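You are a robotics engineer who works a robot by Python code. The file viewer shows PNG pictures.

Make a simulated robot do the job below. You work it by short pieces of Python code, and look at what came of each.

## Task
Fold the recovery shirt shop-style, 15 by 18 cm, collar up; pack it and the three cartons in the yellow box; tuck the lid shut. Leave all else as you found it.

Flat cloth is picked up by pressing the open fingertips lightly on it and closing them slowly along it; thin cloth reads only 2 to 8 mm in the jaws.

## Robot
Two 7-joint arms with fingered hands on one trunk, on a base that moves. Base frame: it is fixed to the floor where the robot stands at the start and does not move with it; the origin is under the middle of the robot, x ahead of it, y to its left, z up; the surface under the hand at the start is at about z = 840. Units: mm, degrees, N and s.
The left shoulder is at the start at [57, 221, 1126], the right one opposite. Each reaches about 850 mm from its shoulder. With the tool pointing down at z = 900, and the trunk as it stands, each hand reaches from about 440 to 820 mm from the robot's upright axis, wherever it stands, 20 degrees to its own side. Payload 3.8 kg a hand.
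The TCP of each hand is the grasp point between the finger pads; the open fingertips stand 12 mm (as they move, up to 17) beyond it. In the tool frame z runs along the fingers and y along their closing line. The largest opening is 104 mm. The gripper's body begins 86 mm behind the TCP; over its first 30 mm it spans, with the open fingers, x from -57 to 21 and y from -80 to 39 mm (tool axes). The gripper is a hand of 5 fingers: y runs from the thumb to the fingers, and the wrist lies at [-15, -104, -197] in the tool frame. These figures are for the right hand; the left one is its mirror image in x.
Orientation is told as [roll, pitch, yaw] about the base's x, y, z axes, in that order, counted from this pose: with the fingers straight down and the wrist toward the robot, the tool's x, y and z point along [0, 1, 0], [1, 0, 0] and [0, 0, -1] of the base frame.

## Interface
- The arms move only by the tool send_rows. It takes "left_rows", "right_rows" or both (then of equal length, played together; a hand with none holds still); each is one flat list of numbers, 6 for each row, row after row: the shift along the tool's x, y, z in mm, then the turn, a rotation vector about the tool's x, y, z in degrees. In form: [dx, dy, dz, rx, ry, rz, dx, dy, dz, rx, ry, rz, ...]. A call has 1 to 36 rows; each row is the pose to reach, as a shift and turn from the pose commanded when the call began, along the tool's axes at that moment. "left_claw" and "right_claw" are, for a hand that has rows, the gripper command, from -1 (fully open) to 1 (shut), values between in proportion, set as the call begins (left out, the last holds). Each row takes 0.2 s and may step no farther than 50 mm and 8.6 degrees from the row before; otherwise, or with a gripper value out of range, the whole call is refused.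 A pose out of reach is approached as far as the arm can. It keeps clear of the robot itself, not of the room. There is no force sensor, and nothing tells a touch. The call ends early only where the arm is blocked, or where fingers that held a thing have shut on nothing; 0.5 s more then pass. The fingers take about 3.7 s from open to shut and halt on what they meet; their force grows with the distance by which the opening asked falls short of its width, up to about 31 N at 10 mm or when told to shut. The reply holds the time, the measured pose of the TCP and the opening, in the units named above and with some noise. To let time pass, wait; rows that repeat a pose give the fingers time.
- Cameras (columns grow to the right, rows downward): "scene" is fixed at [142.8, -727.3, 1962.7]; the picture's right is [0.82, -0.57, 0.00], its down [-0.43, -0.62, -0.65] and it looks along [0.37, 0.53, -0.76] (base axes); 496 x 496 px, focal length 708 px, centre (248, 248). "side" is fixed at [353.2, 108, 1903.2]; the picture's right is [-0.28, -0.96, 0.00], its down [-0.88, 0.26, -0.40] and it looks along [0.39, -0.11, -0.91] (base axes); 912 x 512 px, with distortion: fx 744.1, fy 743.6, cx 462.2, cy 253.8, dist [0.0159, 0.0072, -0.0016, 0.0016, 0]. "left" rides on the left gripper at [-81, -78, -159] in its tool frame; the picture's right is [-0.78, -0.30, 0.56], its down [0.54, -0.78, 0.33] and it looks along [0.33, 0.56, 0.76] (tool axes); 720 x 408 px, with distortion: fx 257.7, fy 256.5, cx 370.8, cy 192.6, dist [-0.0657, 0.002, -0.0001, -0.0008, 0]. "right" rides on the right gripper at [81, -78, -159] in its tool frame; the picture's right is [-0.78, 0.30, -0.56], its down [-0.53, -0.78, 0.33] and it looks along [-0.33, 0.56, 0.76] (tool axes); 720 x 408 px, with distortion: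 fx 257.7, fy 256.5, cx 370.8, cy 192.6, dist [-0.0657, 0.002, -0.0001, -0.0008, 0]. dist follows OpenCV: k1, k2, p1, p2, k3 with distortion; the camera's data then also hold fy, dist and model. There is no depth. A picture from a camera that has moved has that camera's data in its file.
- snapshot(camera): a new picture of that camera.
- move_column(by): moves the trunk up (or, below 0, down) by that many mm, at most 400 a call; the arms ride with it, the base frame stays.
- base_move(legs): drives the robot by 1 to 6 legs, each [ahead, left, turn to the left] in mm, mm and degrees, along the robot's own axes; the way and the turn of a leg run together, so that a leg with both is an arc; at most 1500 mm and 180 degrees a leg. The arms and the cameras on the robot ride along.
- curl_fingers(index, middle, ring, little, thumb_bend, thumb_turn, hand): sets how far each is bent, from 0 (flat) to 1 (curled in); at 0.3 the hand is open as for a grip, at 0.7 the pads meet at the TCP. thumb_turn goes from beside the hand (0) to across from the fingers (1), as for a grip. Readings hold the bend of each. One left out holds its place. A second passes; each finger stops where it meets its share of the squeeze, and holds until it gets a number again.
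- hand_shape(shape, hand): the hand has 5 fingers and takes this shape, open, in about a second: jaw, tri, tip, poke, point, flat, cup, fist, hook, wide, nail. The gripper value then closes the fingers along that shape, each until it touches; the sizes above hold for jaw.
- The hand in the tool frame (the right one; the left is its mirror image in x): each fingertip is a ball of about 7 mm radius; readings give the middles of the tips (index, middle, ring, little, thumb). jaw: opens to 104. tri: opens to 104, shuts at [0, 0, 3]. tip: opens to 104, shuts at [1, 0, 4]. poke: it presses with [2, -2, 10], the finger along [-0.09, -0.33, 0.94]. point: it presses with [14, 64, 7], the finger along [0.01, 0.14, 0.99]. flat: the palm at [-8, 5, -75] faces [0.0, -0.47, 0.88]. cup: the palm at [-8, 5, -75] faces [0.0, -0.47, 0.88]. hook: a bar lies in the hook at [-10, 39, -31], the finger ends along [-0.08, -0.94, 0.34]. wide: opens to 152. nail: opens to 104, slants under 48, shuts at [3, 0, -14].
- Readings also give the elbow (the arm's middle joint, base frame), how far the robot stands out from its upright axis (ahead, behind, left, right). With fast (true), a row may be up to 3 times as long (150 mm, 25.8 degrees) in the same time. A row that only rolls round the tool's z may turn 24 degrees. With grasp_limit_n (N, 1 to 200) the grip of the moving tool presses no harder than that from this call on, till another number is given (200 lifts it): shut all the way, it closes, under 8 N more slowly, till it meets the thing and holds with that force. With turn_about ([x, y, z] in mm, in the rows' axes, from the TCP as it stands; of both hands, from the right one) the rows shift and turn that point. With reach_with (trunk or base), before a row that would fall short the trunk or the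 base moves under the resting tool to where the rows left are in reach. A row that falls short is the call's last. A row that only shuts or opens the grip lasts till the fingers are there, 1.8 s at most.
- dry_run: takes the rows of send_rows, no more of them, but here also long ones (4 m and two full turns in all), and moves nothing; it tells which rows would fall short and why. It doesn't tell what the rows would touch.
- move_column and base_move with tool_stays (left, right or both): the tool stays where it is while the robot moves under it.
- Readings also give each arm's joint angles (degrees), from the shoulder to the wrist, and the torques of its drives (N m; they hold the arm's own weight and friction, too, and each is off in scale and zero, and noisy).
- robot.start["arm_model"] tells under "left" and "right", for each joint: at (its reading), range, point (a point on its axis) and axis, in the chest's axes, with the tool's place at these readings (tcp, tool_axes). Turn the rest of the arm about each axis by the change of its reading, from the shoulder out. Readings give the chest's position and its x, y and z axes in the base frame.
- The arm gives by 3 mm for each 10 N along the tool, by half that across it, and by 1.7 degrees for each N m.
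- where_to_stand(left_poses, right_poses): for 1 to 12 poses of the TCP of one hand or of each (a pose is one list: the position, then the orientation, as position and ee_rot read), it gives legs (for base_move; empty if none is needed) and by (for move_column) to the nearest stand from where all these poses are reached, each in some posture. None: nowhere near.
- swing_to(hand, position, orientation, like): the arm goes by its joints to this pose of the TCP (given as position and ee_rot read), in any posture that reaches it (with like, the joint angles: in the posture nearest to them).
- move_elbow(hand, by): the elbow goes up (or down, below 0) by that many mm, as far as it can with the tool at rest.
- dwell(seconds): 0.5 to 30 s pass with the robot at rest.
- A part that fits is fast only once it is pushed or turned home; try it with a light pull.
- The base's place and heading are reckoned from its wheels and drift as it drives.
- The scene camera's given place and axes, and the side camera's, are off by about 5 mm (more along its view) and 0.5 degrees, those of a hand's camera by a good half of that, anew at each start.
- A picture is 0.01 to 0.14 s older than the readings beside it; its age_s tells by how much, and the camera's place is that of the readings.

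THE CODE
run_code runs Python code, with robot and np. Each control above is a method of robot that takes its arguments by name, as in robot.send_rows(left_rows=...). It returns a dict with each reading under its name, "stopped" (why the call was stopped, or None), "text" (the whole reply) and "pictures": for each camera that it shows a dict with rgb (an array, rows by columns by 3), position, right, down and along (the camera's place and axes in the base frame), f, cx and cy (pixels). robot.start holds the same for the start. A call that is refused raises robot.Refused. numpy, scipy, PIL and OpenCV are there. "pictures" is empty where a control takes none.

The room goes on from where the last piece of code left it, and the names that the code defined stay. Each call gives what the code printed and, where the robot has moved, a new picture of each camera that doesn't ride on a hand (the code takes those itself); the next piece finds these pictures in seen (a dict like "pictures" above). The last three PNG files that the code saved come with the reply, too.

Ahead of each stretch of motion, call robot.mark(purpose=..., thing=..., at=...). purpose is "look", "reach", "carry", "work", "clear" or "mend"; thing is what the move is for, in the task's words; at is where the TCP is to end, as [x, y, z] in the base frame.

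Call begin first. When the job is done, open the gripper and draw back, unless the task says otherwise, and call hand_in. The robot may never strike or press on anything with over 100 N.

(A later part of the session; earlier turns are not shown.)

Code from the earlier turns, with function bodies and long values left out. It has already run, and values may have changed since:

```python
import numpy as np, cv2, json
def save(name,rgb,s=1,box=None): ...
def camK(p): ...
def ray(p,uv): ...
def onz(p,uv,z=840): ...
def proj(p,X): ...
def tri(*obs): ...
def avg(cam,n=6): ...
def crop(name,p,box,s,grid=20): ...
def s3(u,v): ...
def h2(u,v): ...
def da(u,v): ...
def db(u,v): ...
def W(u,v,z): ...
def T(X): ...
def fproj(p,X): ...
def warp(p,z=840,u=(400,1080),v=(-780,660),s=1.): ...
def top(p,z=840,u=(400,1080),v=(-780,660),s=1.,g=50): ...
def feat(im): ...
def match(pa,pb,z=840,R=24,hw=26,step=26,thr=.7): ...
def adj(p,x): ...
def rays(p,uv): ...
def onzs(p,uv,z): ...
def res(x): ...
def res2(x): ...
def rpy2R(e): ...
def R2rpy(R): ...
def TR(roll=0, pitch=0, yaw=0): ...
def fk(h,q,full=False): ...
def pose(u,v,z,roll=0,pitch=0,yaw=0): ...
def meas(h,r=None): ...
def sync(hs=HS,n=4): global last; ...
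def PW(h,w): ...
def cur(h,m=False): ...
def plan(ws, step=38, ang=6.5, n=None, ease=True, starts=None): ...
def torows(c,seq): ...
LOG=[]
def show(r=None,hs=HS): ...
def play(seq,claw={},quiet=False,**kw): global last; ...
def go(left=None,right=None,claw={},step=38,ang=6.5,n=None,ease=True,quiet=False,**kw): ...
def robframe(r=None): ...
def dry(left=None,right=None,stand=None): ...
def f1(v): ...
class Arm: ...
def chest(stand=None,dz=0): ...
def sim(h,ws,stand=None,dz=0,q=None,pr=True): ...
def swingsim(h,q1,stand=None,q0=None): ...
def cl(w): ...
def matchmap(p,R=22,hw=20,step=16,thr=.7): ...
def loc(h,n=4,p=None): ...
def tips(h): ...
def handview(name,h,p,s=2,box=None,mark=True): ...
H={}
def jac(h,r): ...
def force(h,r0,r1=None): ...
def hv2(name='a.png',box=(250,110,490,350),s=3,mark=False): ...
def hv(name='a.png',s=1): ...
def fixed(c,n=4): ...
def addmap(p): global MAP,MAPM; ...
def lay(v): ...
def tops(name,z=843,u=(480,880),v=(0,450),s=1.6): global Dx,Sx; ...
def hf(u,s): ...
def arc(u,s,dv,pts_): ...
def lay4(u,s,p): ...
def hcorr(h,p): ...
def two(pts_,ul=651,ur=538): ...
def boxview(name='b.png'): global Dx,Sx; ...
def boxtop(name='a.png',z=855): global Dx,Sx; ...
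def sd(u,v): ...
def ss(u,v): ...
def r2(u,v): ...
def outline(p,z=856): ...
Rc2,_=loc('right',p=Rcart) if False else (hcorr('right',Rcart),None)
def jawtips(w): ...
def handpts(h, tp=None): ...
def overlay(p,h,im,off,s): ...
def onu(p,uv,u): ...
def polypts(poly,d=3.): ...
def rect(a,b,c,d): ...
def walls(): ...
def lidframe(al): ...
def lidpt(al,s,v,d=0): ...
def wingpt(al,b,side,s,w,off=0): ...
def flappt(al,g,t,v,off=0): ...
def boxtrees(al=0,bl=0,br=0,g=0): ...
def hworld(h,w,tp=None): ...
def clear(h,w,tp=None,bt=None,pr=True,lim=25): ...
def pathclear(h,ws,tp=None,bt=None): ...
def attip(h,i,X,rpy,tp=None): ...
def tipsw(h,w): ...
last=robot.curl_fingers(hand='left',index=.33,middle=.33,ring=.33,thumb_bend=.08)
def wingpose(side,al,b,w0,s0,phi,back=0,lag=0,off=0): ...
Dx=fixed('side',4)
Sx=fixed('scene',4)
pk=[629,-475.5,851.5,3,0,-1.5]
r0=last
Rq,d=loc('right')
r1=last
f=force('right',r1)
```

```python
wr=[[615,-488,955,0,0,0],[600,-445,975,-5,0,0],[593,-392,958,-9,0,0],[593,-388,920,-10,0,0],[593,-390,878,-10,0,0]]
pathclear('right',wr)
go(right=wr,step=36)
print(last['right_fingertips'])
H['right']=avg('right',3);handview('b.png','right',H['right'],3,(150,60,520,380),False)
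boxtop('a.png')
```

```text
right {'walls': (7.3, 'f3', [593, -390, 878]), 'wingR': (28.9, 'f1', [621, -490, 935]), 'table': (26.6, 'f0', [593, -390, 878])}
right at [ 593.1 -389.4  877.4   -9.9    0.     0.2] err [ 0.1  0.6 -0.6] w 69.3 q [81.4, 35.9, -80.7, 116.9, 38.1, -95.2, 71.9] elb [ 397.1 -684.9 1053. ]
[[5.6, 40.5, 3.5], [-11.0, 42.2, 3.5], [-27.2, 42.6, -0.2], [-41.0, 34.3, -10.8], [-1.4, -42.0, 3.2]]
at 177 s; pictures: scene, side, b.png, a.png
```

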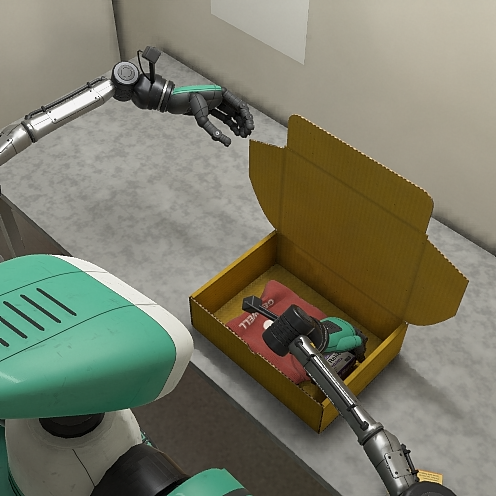

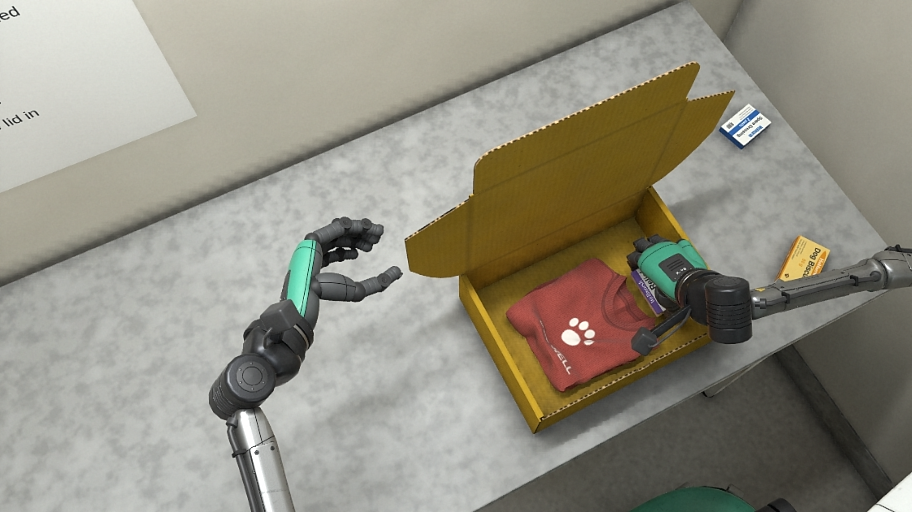

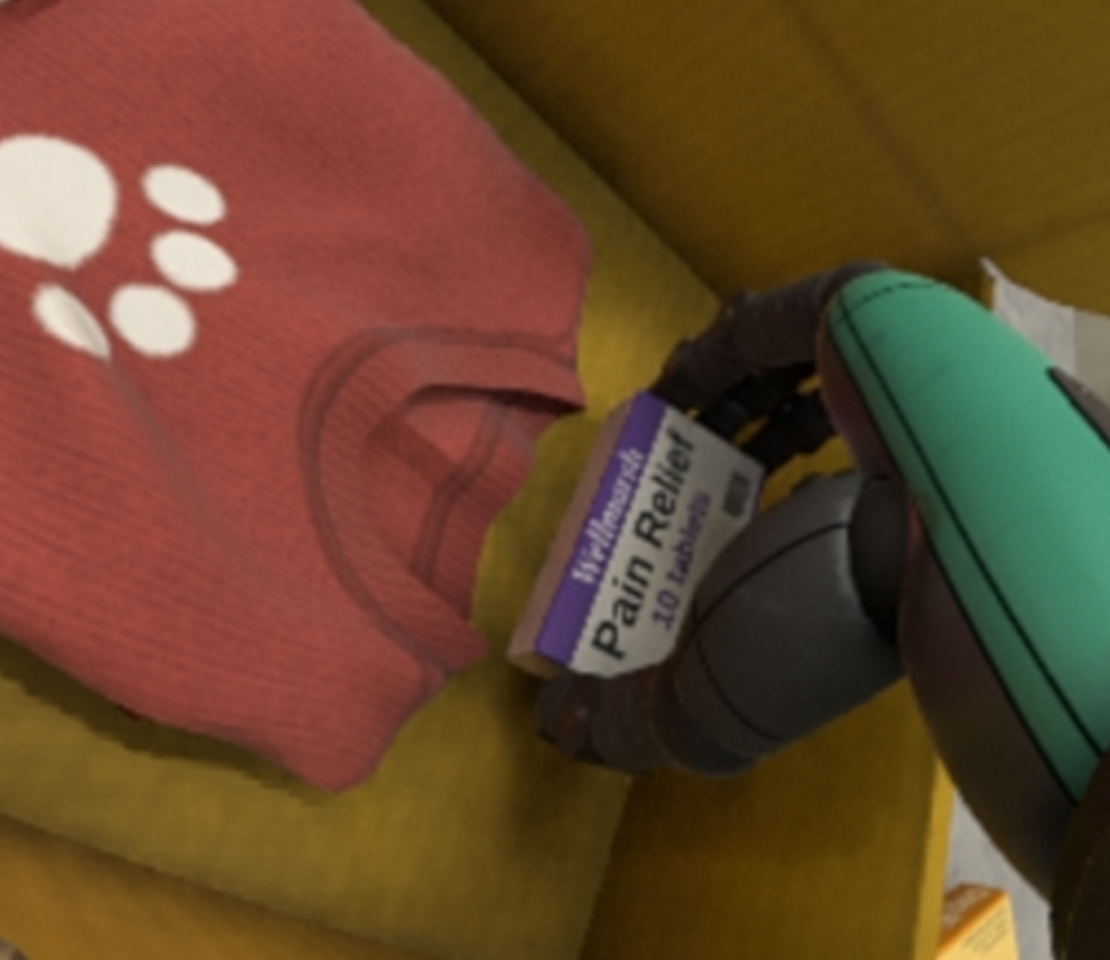

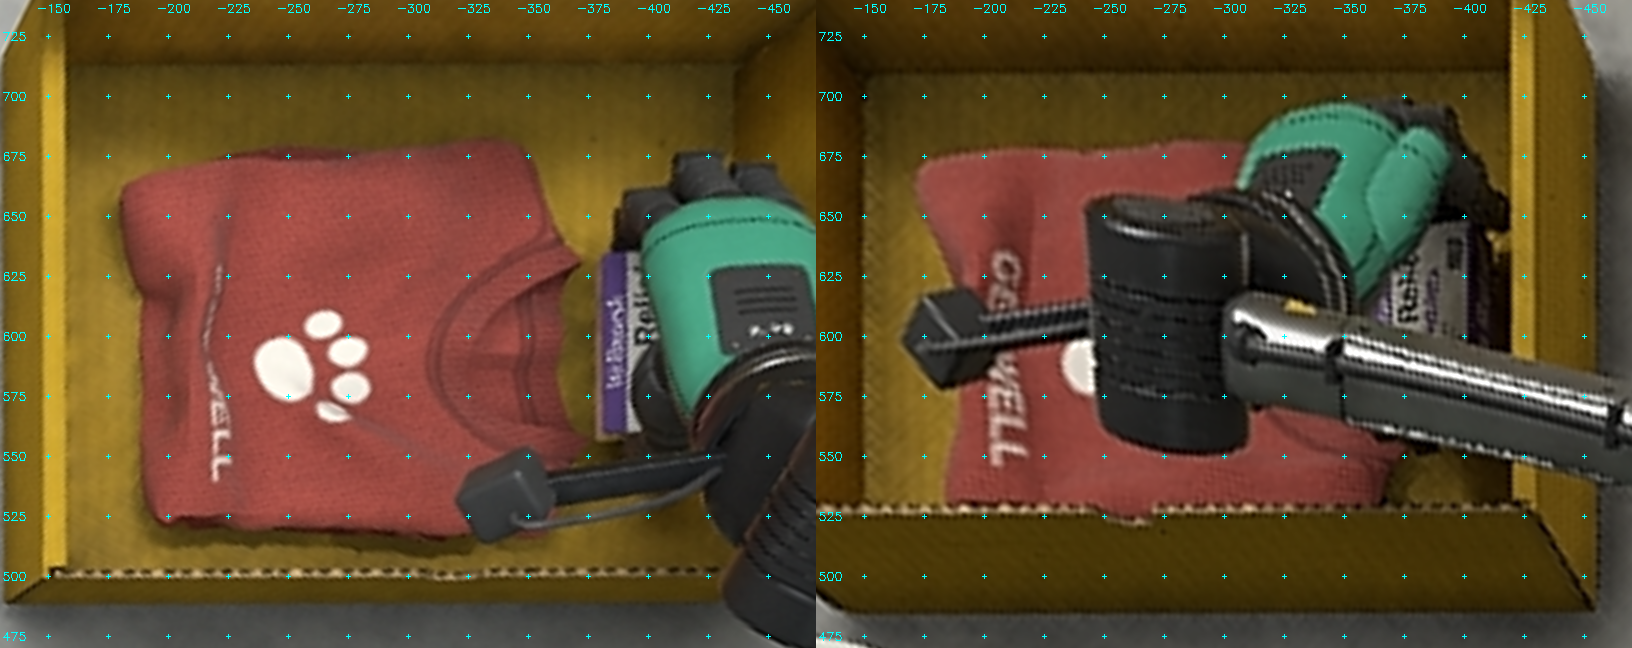

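```python
r0=last
pl=[594.5,-384,855,-3,0,0]
go(right=[[594.5,-392.5,866,-10,0,0],[594.5,-392,857.5,-9,0,0],pl],step=12,ang=4)
print(force('right',r0))
robot.mark(purpose='clear',thing='pain tablets carton',at=list(map(float,W(594,-386,900))))
go(right=[pl],claw={'right':cl(86)},n=1)
H['right']=avg('right',3);handview('b.png','right',H['right'],3,(150,60,520,380),False)
boxtop('a.png')
save('c.png',np.hstack([top(Dx,856,(720,830),(-750,-640),5,10),top(Sx,856,(720,830),(-750,-640),5,10),top(Rc2,856,(720,830),(-750,-640),5,10)]))
```

```text
right at [ 594.6 -383.3  854.1   -3.    -0.1    0.1] err [ 0.1  0.7 -0.9] w 69.3 q [76.9, 39.0, -79.6, 117.5, 36.2, -87.4, 74.4] elb [ 382.2 -698.6 1037.9]
[0.8 0.6 0.1]
right at [ 594.5 -383.5  854.    -3.    -0.1    0.2] err [-0.   0.5 -1. ] w 85.8 q [77.0, 39.0, -79.6, 117.5, 36.2, -87.4, 74.4] elb [ 382.2 -698.6 1037.9]
at 180 s; pictures: scene, side, b.png, a.png, c.png
```

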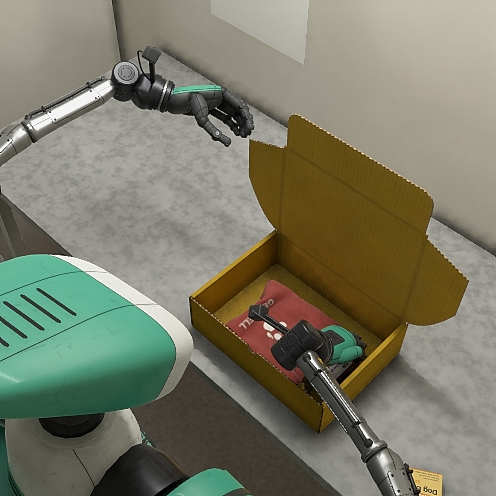

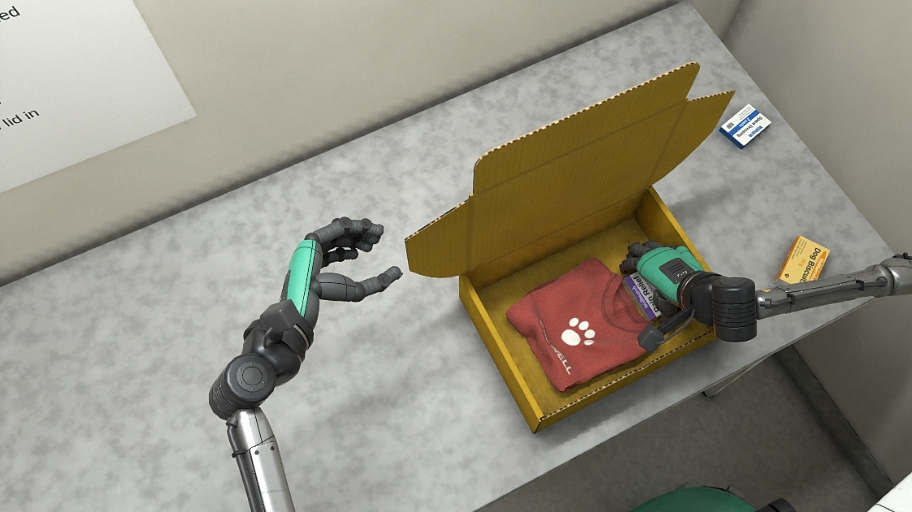

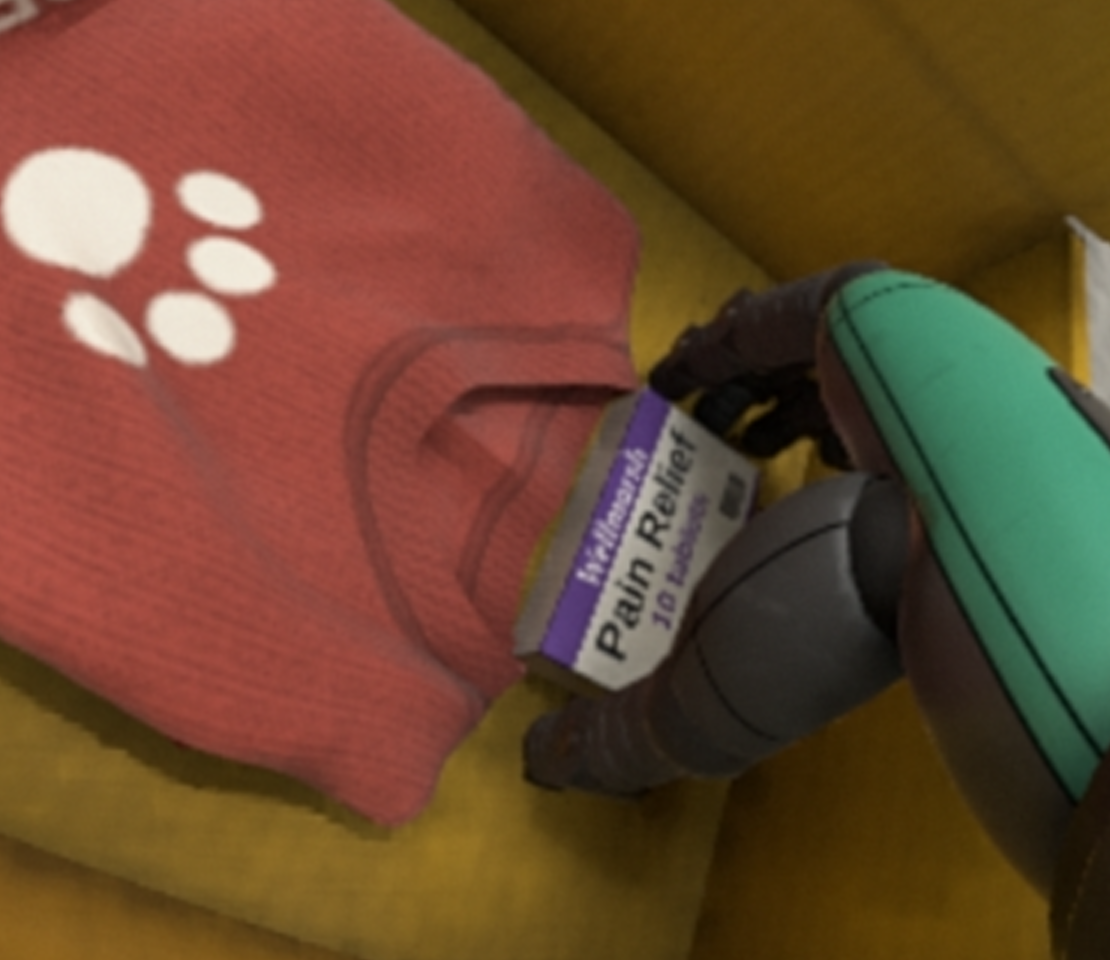

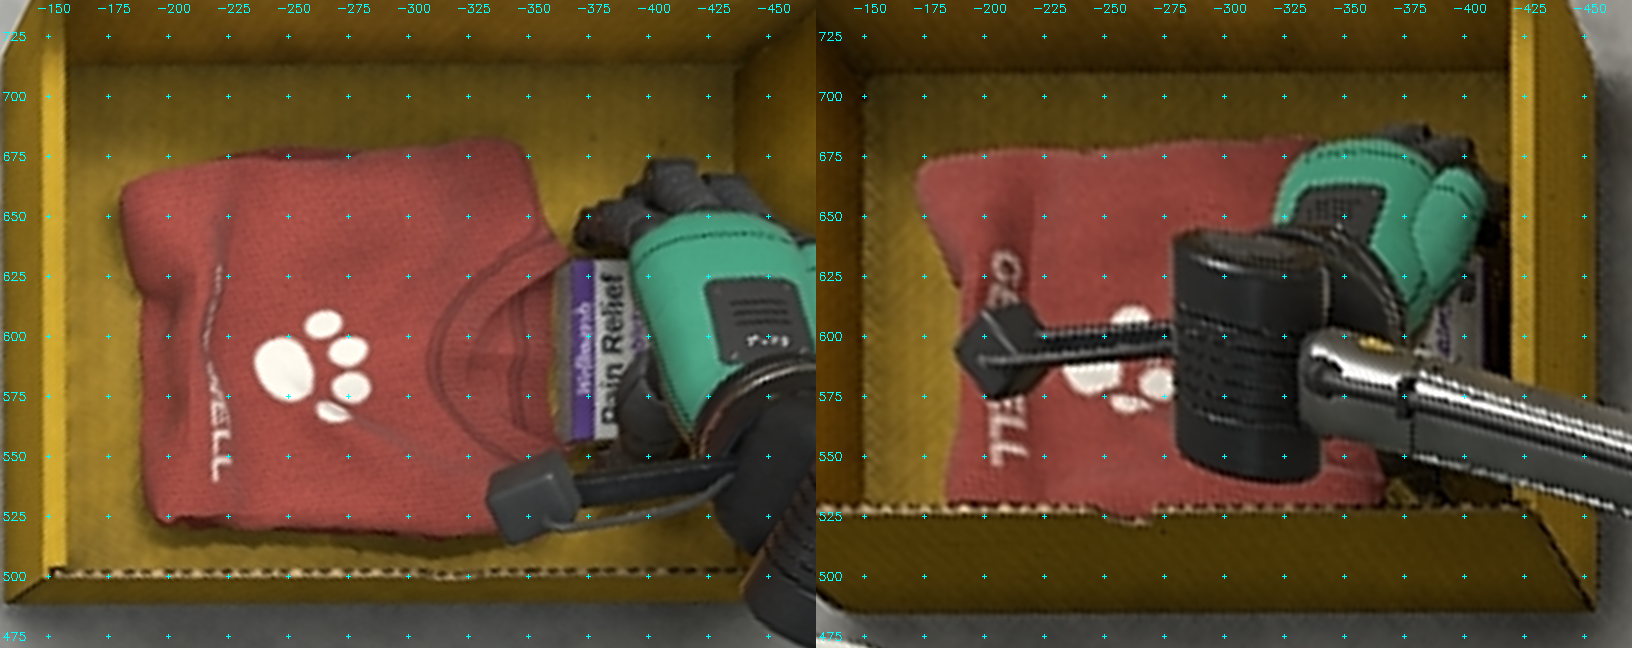

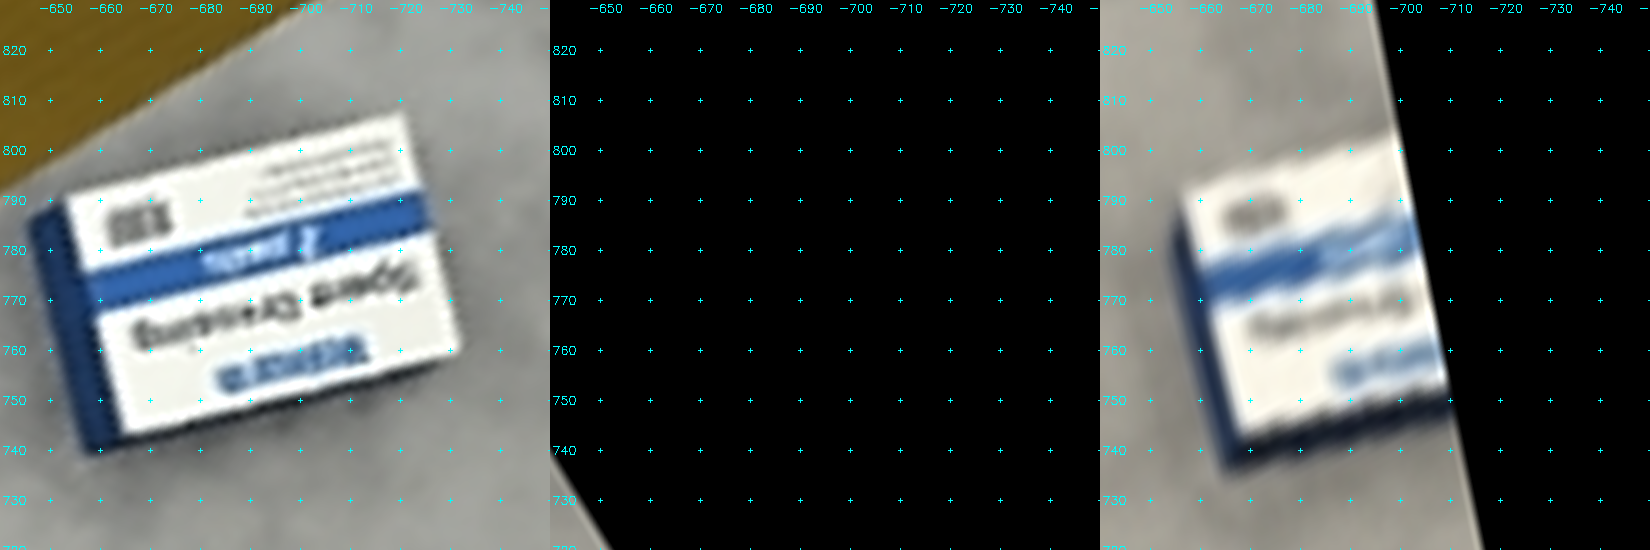

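```python
robot.mark(purpose='reach',thing='spare dressing carton',at=list(map(float,W(776,-690,851))))
go(right=[[594.5,-383,885,-4,0,0]],n=2,ease=False,quiet=True) if False else None
wr=[[594.5,-382,900,-4,0,0],[597,-392,958,-3,0,0],[612,-470,975,0,0,3],[690,-610,935,0,0,10],[765,-680,895,0,0,14],[776,-689,878,0,0,14]]
pathclear('right',wr);sim('right',wr)
seq=plan({'right':[PW('right',w) for w in wr]},44,6.5)
print(len(seq['right']),[np.round(T(p)).astype(int).tolist() for p,R in seq['right']])
```

```text
right {'walls': (9.9, 'f3', [594, -383, 867]), 'wingR': (17.2, 'f1', [635, -526, 967]), 'table': (15.2, 'f0', [594, -383, 867])}
[ 594 -382  900   -4    0    0] e0 m25(j6) [ 87  39 -82 118  44 -90  75] elb [ 395 -697 1076] wr [ 489 -382 1100]
[ 597 -392  958   -3    0    0] e0 m25(j4) [ 98  41 -83 119  55 -89  75] elb [ 393 -708 1125] wr [ 492 -396 1158]
[ 612 -470  975    0    0    3] e0 m23(j4) [ 89  56 -70 121  59 -83  59] elb [ 339 -764 1103] wr [ 507 -490 1174]
[ 690 -610  935    0    0   10] e0 m45(j4) [ 72  63 -54  99  65 -68  23] elb [ 300 -786 1070] wr [ 589 -642 1134]
[ 765 -680  895    0    0   14] e0 m50(j6) [ 68  49 -44  69  66 -65  -5] elb [ 343 -744 1038] wr [ 666 -719 1094]
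[ 776 -689  878    0    0   14] e0 m49(j6) [ 66  44 -37  63  62 -66 -10] elb [ 352 -728 1024] wr [ 677 -728 1077]
13 [[594, -381, 878], [594, -382, 921], [596, -391, 960], [602, -425, 972], [612, -471, 977], [626, -508, 973], [645, -545, 962], [667, -580, 949], [691, -611, 936], [719, -640, 924], [749, -667, 908], [768, -682, 892], [775, -688, 880]]
at 180 s; pictures: none, as the robot has not moved
```

```python
wr=[[594.5,-382,900,-4,0,0],[596,-392,958,-3,0,0],[605,-480,972,0,0,3],[685,-615,935,0,0,10],[763,-680,897,0,0,14],[776,-689,880,0,0,14]]
go(right=wr,step=44,grasp_limit_n=200)
Rq,d=loc('right');Dx=fixed('side',4);Sx=fixed('scene',4)
handview('b.png','right',Rq,4,(250,130,480,350),False)
save('c.png',np.hstack([top(Rq,852,(720,830),(-750,-640),5,10),top(Dx,852,(720,830),(-750,-640),5,10)]))
boxtop('a.png');outline(Dx);
```

```text
right at [ 775.7 -688.6  879.7   -0.2    0.1   13.8] err [-0.3  0.4 -0.3] w 85.3 q [78.7, 51.2, -63.2, 63.7, 77.3, -56.6, -5.9] elb [ 348.7 -748.2 1068.1]
right n 166 res 0.14 cam shift [-1.7 -1.4  1.9] rot [-0.48, -0.19, 0.03] tcp true-told [-1.2 -2.7  2.7]
minrect 168 x 190 ang 87.5 fill 0.84 u 515.5 682.0 v -375.5 -180.5
at 183 s; pictures: scene, side, b.png, c.png, a.png
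```

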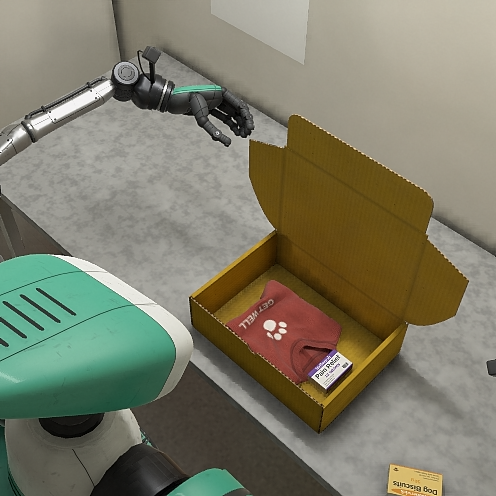

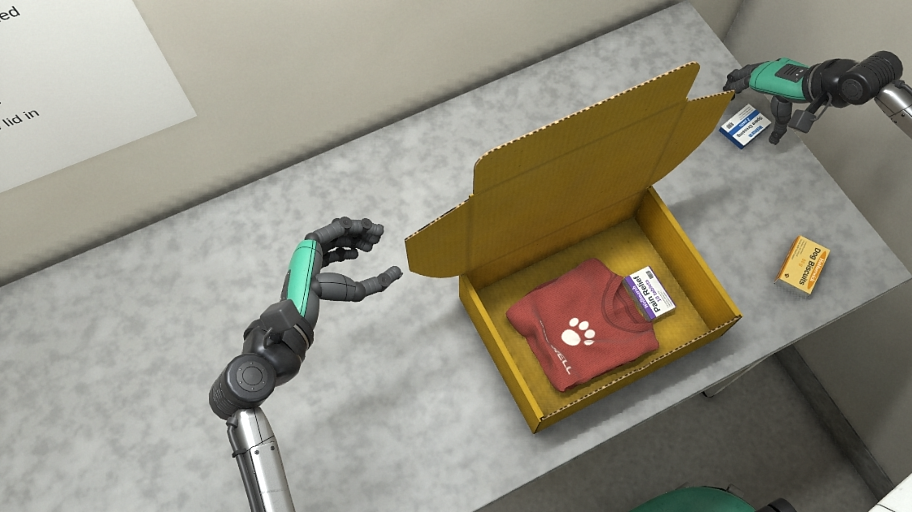

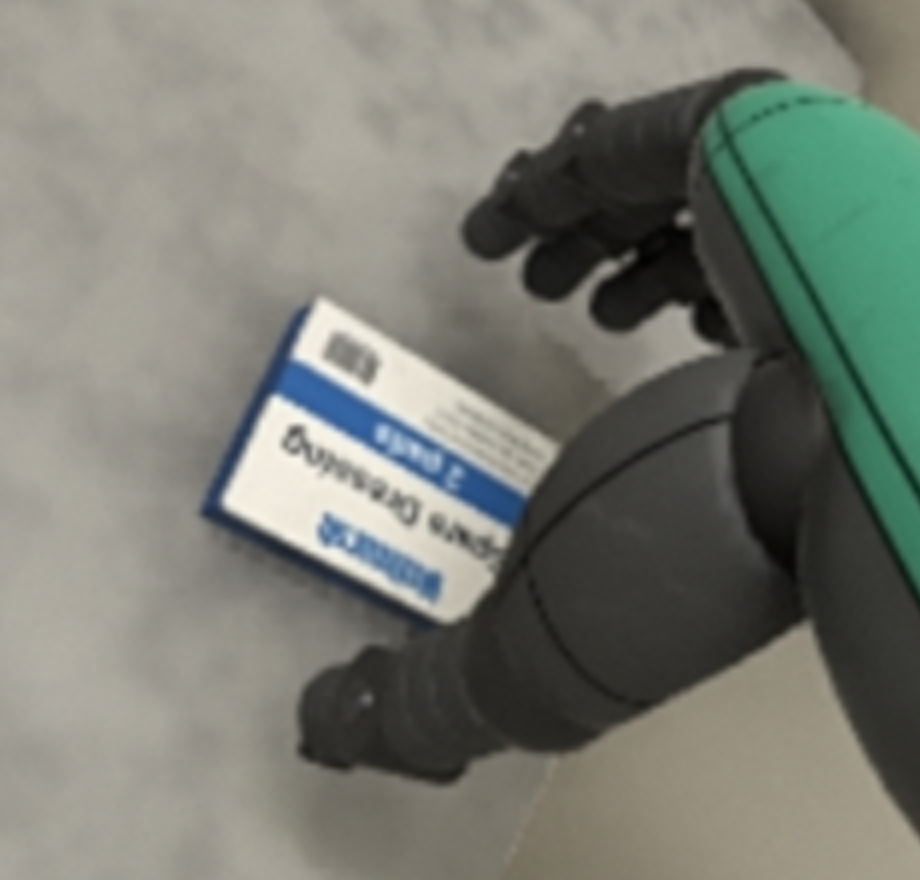

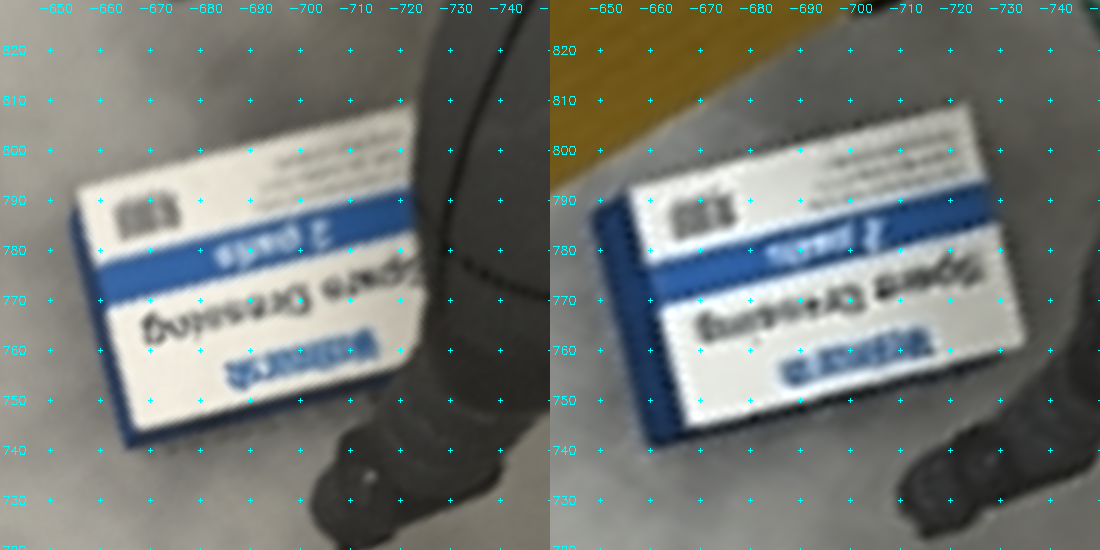

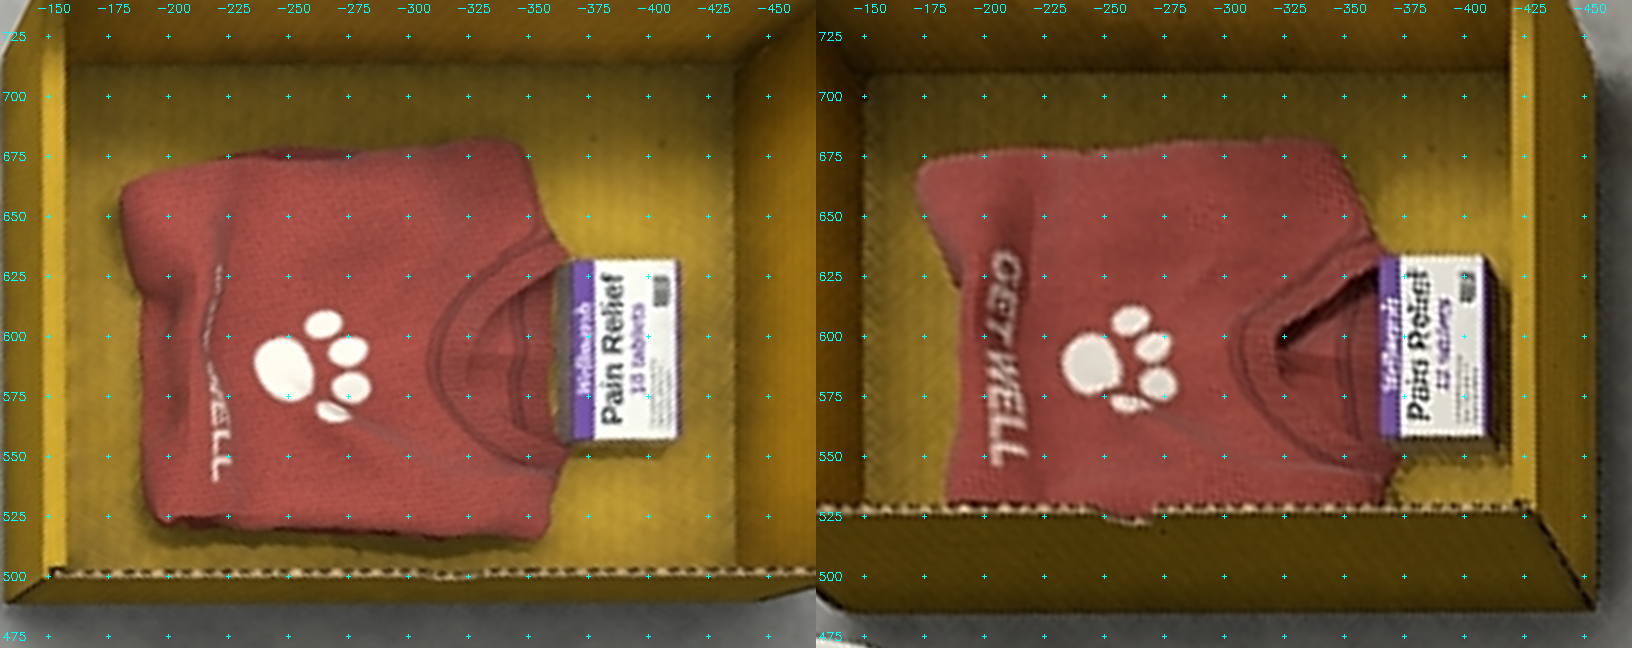

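```python
pk=[778,-689.4,850.3,0,0,14]
r0=last
go(right=[pk],claw={'right':cl(64)},n=4)
f=force('right',r0);print(f)
go(right=[pk],claw={'right':cl(34)},n=1,grasp_limit_n=8)
print(last['right_fingertips'],force('right',r0))
H['right']=avg('right',3);handview('b.png','right',H['right'],5,(270,140,470,340),False)
```

```text
right at [ 778.1 -688.8  850.3   -0.2    0.    13.7] err [0.1 0.6 0. ] w 57.8 q [76.0, 49.8, -63.2, 61.5, 77.1, -53.5, -7.2] elb [ 350.6 -744.6 1057. ]
[ 1.7  0.2 -0.6]
right at [ 777.9 -689.   850.3   -0.2    0.    13.7] err [-0.1  0.4  0. ] w 46.1 q [76.0, 49.9, -63.2, 61.6, 77.1, -53.5, -7.1] elb [ 349.5 -744.2 1057. ]
[[5.6, 30.6, 4.1], [-11.1, 31.6, 3.0], [-28.0, 30.0, 1.7], [-43.4, 29.6, -12.2], [1.4, -29.6, 3.0]] [ 0.9  0.2 -0.3]
at 185 s; pictures: scene, side, b.png
```

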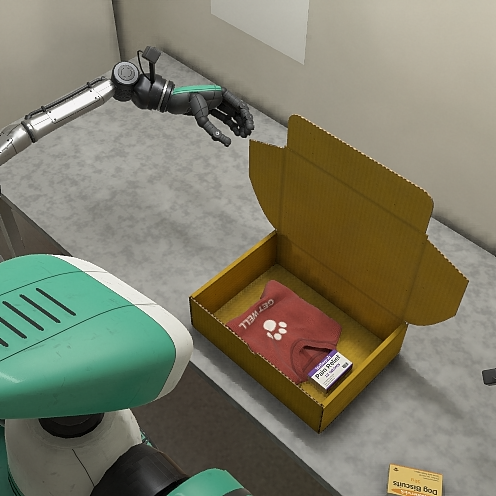

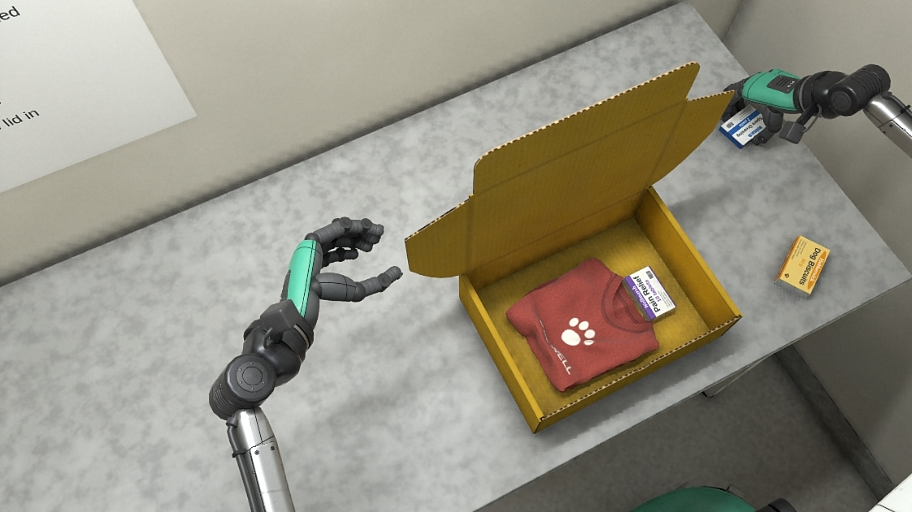

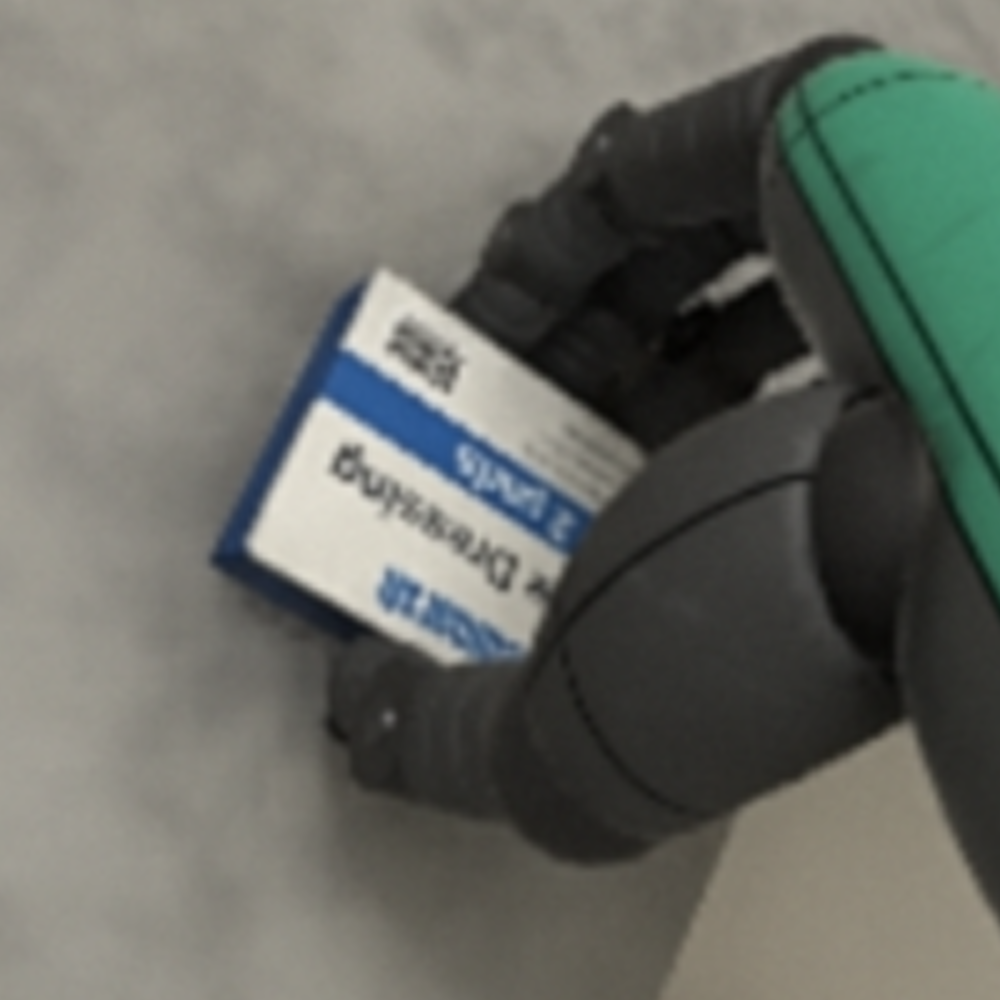

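```python
robot.mark(purpose='carry',thing='spare dressing carton',at=list(map(float,W(594,-379,872))))
wr=[[770,-686,870,0,0,14],[690,-615,905,0,0,10],[615,-520,962,0,0,4],[597,-440,976,-2,0,1],[594.5,-382,955,-2,0,0],[594.5,-378.5,892,-2,0,0]]
pathclear('right',wr)
go(right=wr,step=38)
print(last['right_fingertips'])
H['right']=avg('right',3);handview('b.png','right',H['right'],3,(150,60,520,380),False)
boxtop('a.png',880)
```

```text
right {'walls': (13.3, 'f3', [595, -378, 892]), 'table': (11.5, 'f0', [774, -688, 863])}
right at [ 594.1 -376.9  891.1   -2.    -0.1    0.3] err [-0.4  1.6 -0.9] w 44.6 q [80.1, 38.3, -76.6, 118.6, 40.7, -90.4, 73.7] elb [ 389.7 -696.9 1051. ]
[[5.7, 29.0, 3.9], [-10.5, 29.6, 4.1], [-27.3, 31.9, -0.4], [-43.2, 26.0, -11.5], [-0.7, -31.3, 2.9]]
at 189 s; pictures: scene, side, b.png, a.png
```

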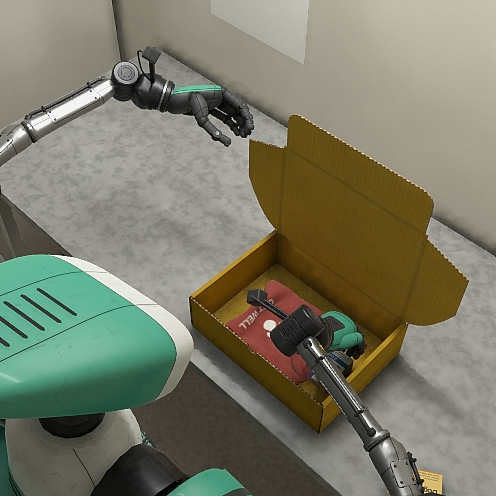

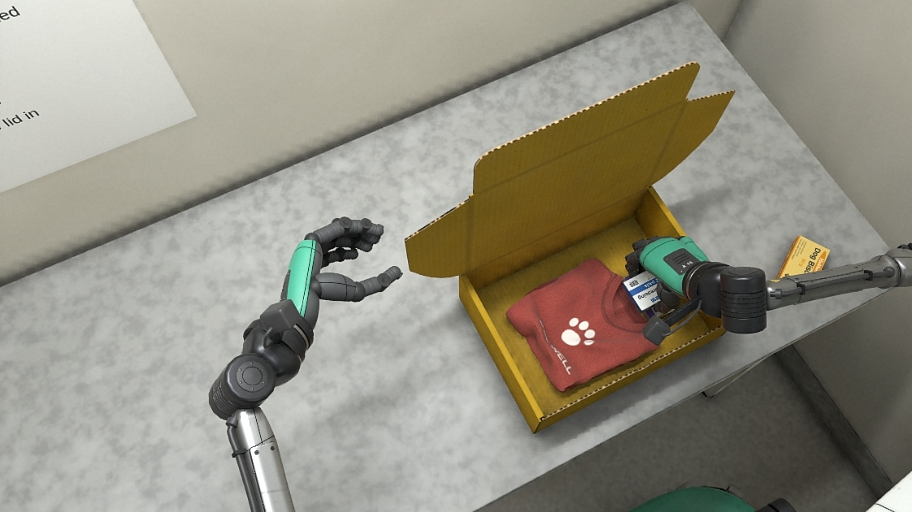

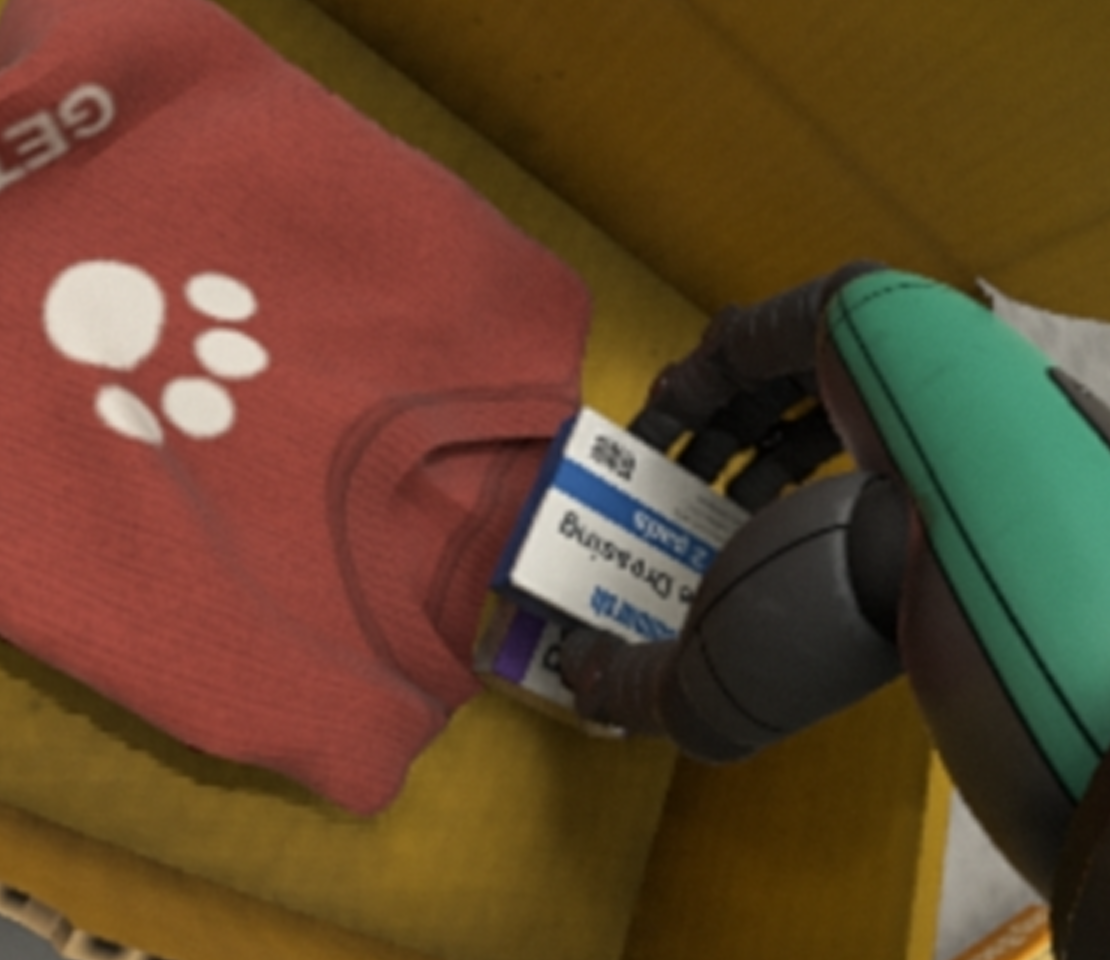

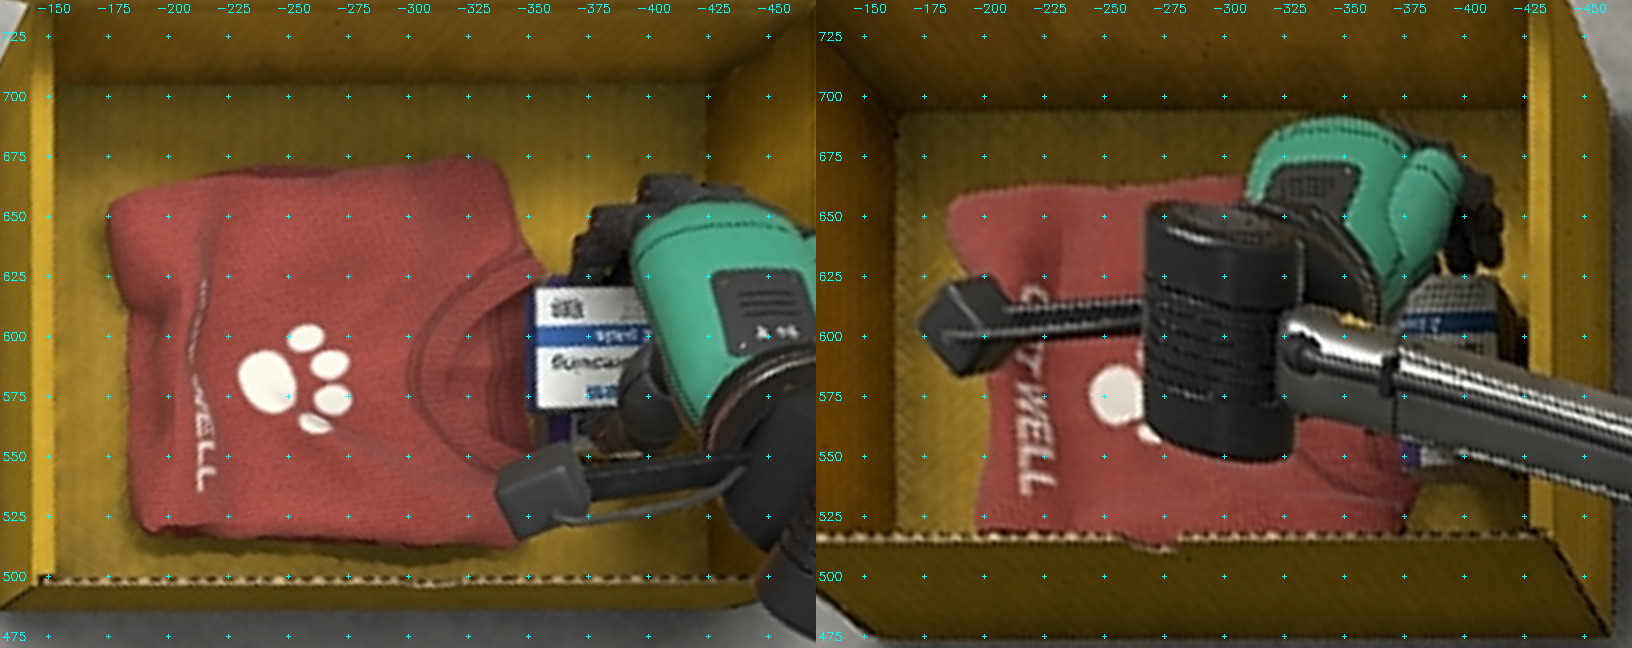

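```python
r0=last
pl=[595,-381,872,-1,0,0]
go(right=[pl],n=3)
print(force('right',r0))
robot.mark(purpose='clear',thing='spare dressing carton',at=list(map(float,W(600,-375,900))))
go(right=[pl],claw={'right':cl(62)},n=1)
H['right']=avg('right',3);handview('b.png','right',H['right'],3,(150,60,520,380),False)
for pit in (0,4,7):
  for op in (90,104):
    tp=jawtips(op);w=attip('right',1,[696,-328,852],[0,pit,0],tp[1]);clear('right',w,tp,lim=30);print((rpy2R(w[3:])@tp[4]+w[:3]).round())
for r in LOG:
    if r['right_bend'][4]<.2 : print('R',r['clock'],r['right_bend'],r['right_fingertips'],T(np.array(r['right_position'])),r['right_ee_rot'])
for r in LOG[:-12]:
    if r['left_bend'][4]<.2 : print('L',r['clock'],r['left_bend'],r['left_fingertips'],T(np.array(r['left_position'])),r['left_ee_rot'])
```

```text
right at [ 594.7 -380.1  871.1   -1.2   -0.2    0.2] err [-0.3  0.9 -0.9] w 45.0 q [77.7, 39.4, -77.6, 118.5, 38.3, -87.7, 74.3] elb [ 383.  -700.7 1041.9]
[ 1.5  0.3 -0.9]
right at [ 595.  -379.9  870.7   -1.3   -0.1    0.3] err [-0.   1.1 -1.3] w 62.1 q [77.7, 39.4, -77.6, 118.5, 38.3, -87.6, 74.2] elb [ 383.  -700.7 1041.9]
[ 644 -317  856    0    0    0] {'walls': (3.0, 'f1'), 'lid': (24.8, 'f3'), 'table': (5.0, 'f1')}
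[ 591. -317.  853.]
[ 637 -317  856    0    0    0] {'walls': (9.3, 'f1'), 'lid': (29.0, 'f3'), 'table': (5.0, 'f1')}
[ 577. -317.  853.]
[ 644 -317  860    0    4    0] {'walls': (-0.1, 'f1'), 'lid': (21.8, 'f3'), 'table': (5.0, 'f1')}
[ 591. -317.  860.]
[ 637 -317  860    0    4    0] {'walls': (6.1, 'f1'), 'lid': (25.3, 'f3'), 'table': (5.0, 'f1')}
[ 577. -317.  861.]
[ 645 -317  862    0    7    0] {'walls': (-2.2, 'f1'), 'lid': (19.8, 'f3'), 'table': (5.0, 'f1')}
[ 592. -317.  866.]
[ 638 -317  863    0    7    0] {'walls': (3.7, 'f1'), 'lid': (22.7, 'f3'), 'table': (5.0, 'f1')}
[ 578. -317.  868.]
L 127.4 [0.09, 0.08, 0.08, 0.04, 0.11, 0.98] [[-10.0, 87.6, -15.0], [11.1, 95.7, -9.3], [30.3, 88.9, -16.0], [52.5, 72.8, -31.2], [-0.5, -76.1, -6.7]] [ 620.9 -350.3  853.6] [-0.1, 7.0, 26.5]
L 128.8 [0.09, 0.08, 0.08, 0.04, 0.11, 0.98] [[-10.0, 87.6, -15.0], [11.1, 95.7, -9.3], [30.3, 88.9, -16.0], [51.6, 73.2, -32.9], [-0.5, -76.1, -6.7]] [ 587.7 -358.2  853.9] [-0.1, 7.0, 26.5]
L 129.9 [0.09, 0.08, 0.08, 0.03, 0.11, 0.98] [[-10.0, 87.6, -15.0], [11.1, 95.7, -9.3], [30.3, 88.9, -16.0], [51.9, 73.9, -32.8], [-0.5, -76.1, -6.7]] [ 585.1 -358.8  845.1] [-0.3, 1.0, 26.4]
L 131.2 [0.09, 0.08, 0.08, 0.05, 0.11, 0.98] [[-10.0, 87.6, -15.0], [11.1, 95.7, -9.3], [30.3, 88.9, -16.0], [52.7, 73.0, -33.2], [-0.5, -76.1, -6.7]] [ 614.3 -354.2  845.3] [0.1, 0.7, 26.3]
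L 133.0 [0.09, 0.08, 0.08, 0.05, 0.11, 0.98] [[-10.0, 87.6, -15.0], [11.1, 95.7, -9.3], [30.3, 88.9, -16.0], [52.7, 73.0, -33.2], [-0.5, -76.1, -6.7]] [ 616.5 -331.8  894.5] [-0.1, 1.7, 18.4]
L 135.7 [0.3, 0.3, 0.3, 0.31, 0.0, 0.96] [[-6.2, 57.6, 3.4], [11.2, 59.2, 3.8], [26.7, 59.4, 0.2], [43.3, 56.6, -19.1], [-0.5, -76.1, -6.7]] [ 641.7 -321.1  856.6] [-0.1, 2.0, 14.4]
L 136.3 [0.3, 0.3, 0.3, 0.31, 0.0, 0.96] [[-6.2, 57.6, 3.4], [11.2, 59.2, 3.8], [26.7, 59.4, 0.2], [43.3, 56.6, -19.1], [-0.5, -76.1, -6.7]] [ 642.2 -321.8  852. ] [-0.1, 2.0, 14.4]
L 141.9 [0.34, 0.33, 0.33, 0.31, 0.03, 0.96] [[-5.6, 54.8, 3.9], [10.7, 54.2, 3.5], [26.7, 56.9, 0.5], [43.3, 56.6, -19.1], [-0.5, -76.1, -6.7]] [ 610.  -250.5  894.8] [-0.1, 2.1, 88.3]
L 142.8 [0.34, 0.33, 0.33, 0.31, 0.03, 0.96] [[-5.6, 54.8, 3.9], [11.7, 56.3, 4.4], [26.7, 56.9, 0.5], [43.3, 56.6, -19.1], [-0.5, -76.1, -6.7]] [ 610.6 -253.2  850.9] [-0.1, 2.1, 88.2]
L 147.2 [0.33, 0.33, 0.33, 0.31, 0.04, 0.96] [[-6.2, 54.1, 4.1], [10.4, 55.1, 4.4], [28.5, 55.9, -0.8], [43.3, 56.6, -19.1], [-0.5, -76.1, -6.7]] [ 593.1 -308.8  861.2] [0.0, 2.1, 88.2]
L 148.5 [0.33, 0.33, 0.33, 0.31, 0.04, 0.96] [[-6.2, 54.1, 4.1], [10.4, 55.1, 4.4], [28.5, 55.9, -0.8], [43.3, 56.6, -19.1], [-0.5, -76.1, -6.7]] [ 594.2 -280.9  861.1] [-0.1, 2.2, 88.2]
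L 149.8 [0.33, 0.33, 0.33, 0.31, 0.04, 0.96] [[-6.2, 54.1, 4.1], [10.4, 55.1, 4.4], [28.5, 55.9, -0.8], [43.3, 56.6, -19.1], [-0.5, -76.1, -6.7]] [ 593.4 -255.1  858.2] [-0.1, 2.3, 88.1]
at 191 s; pictures: scene, side, b.png
```

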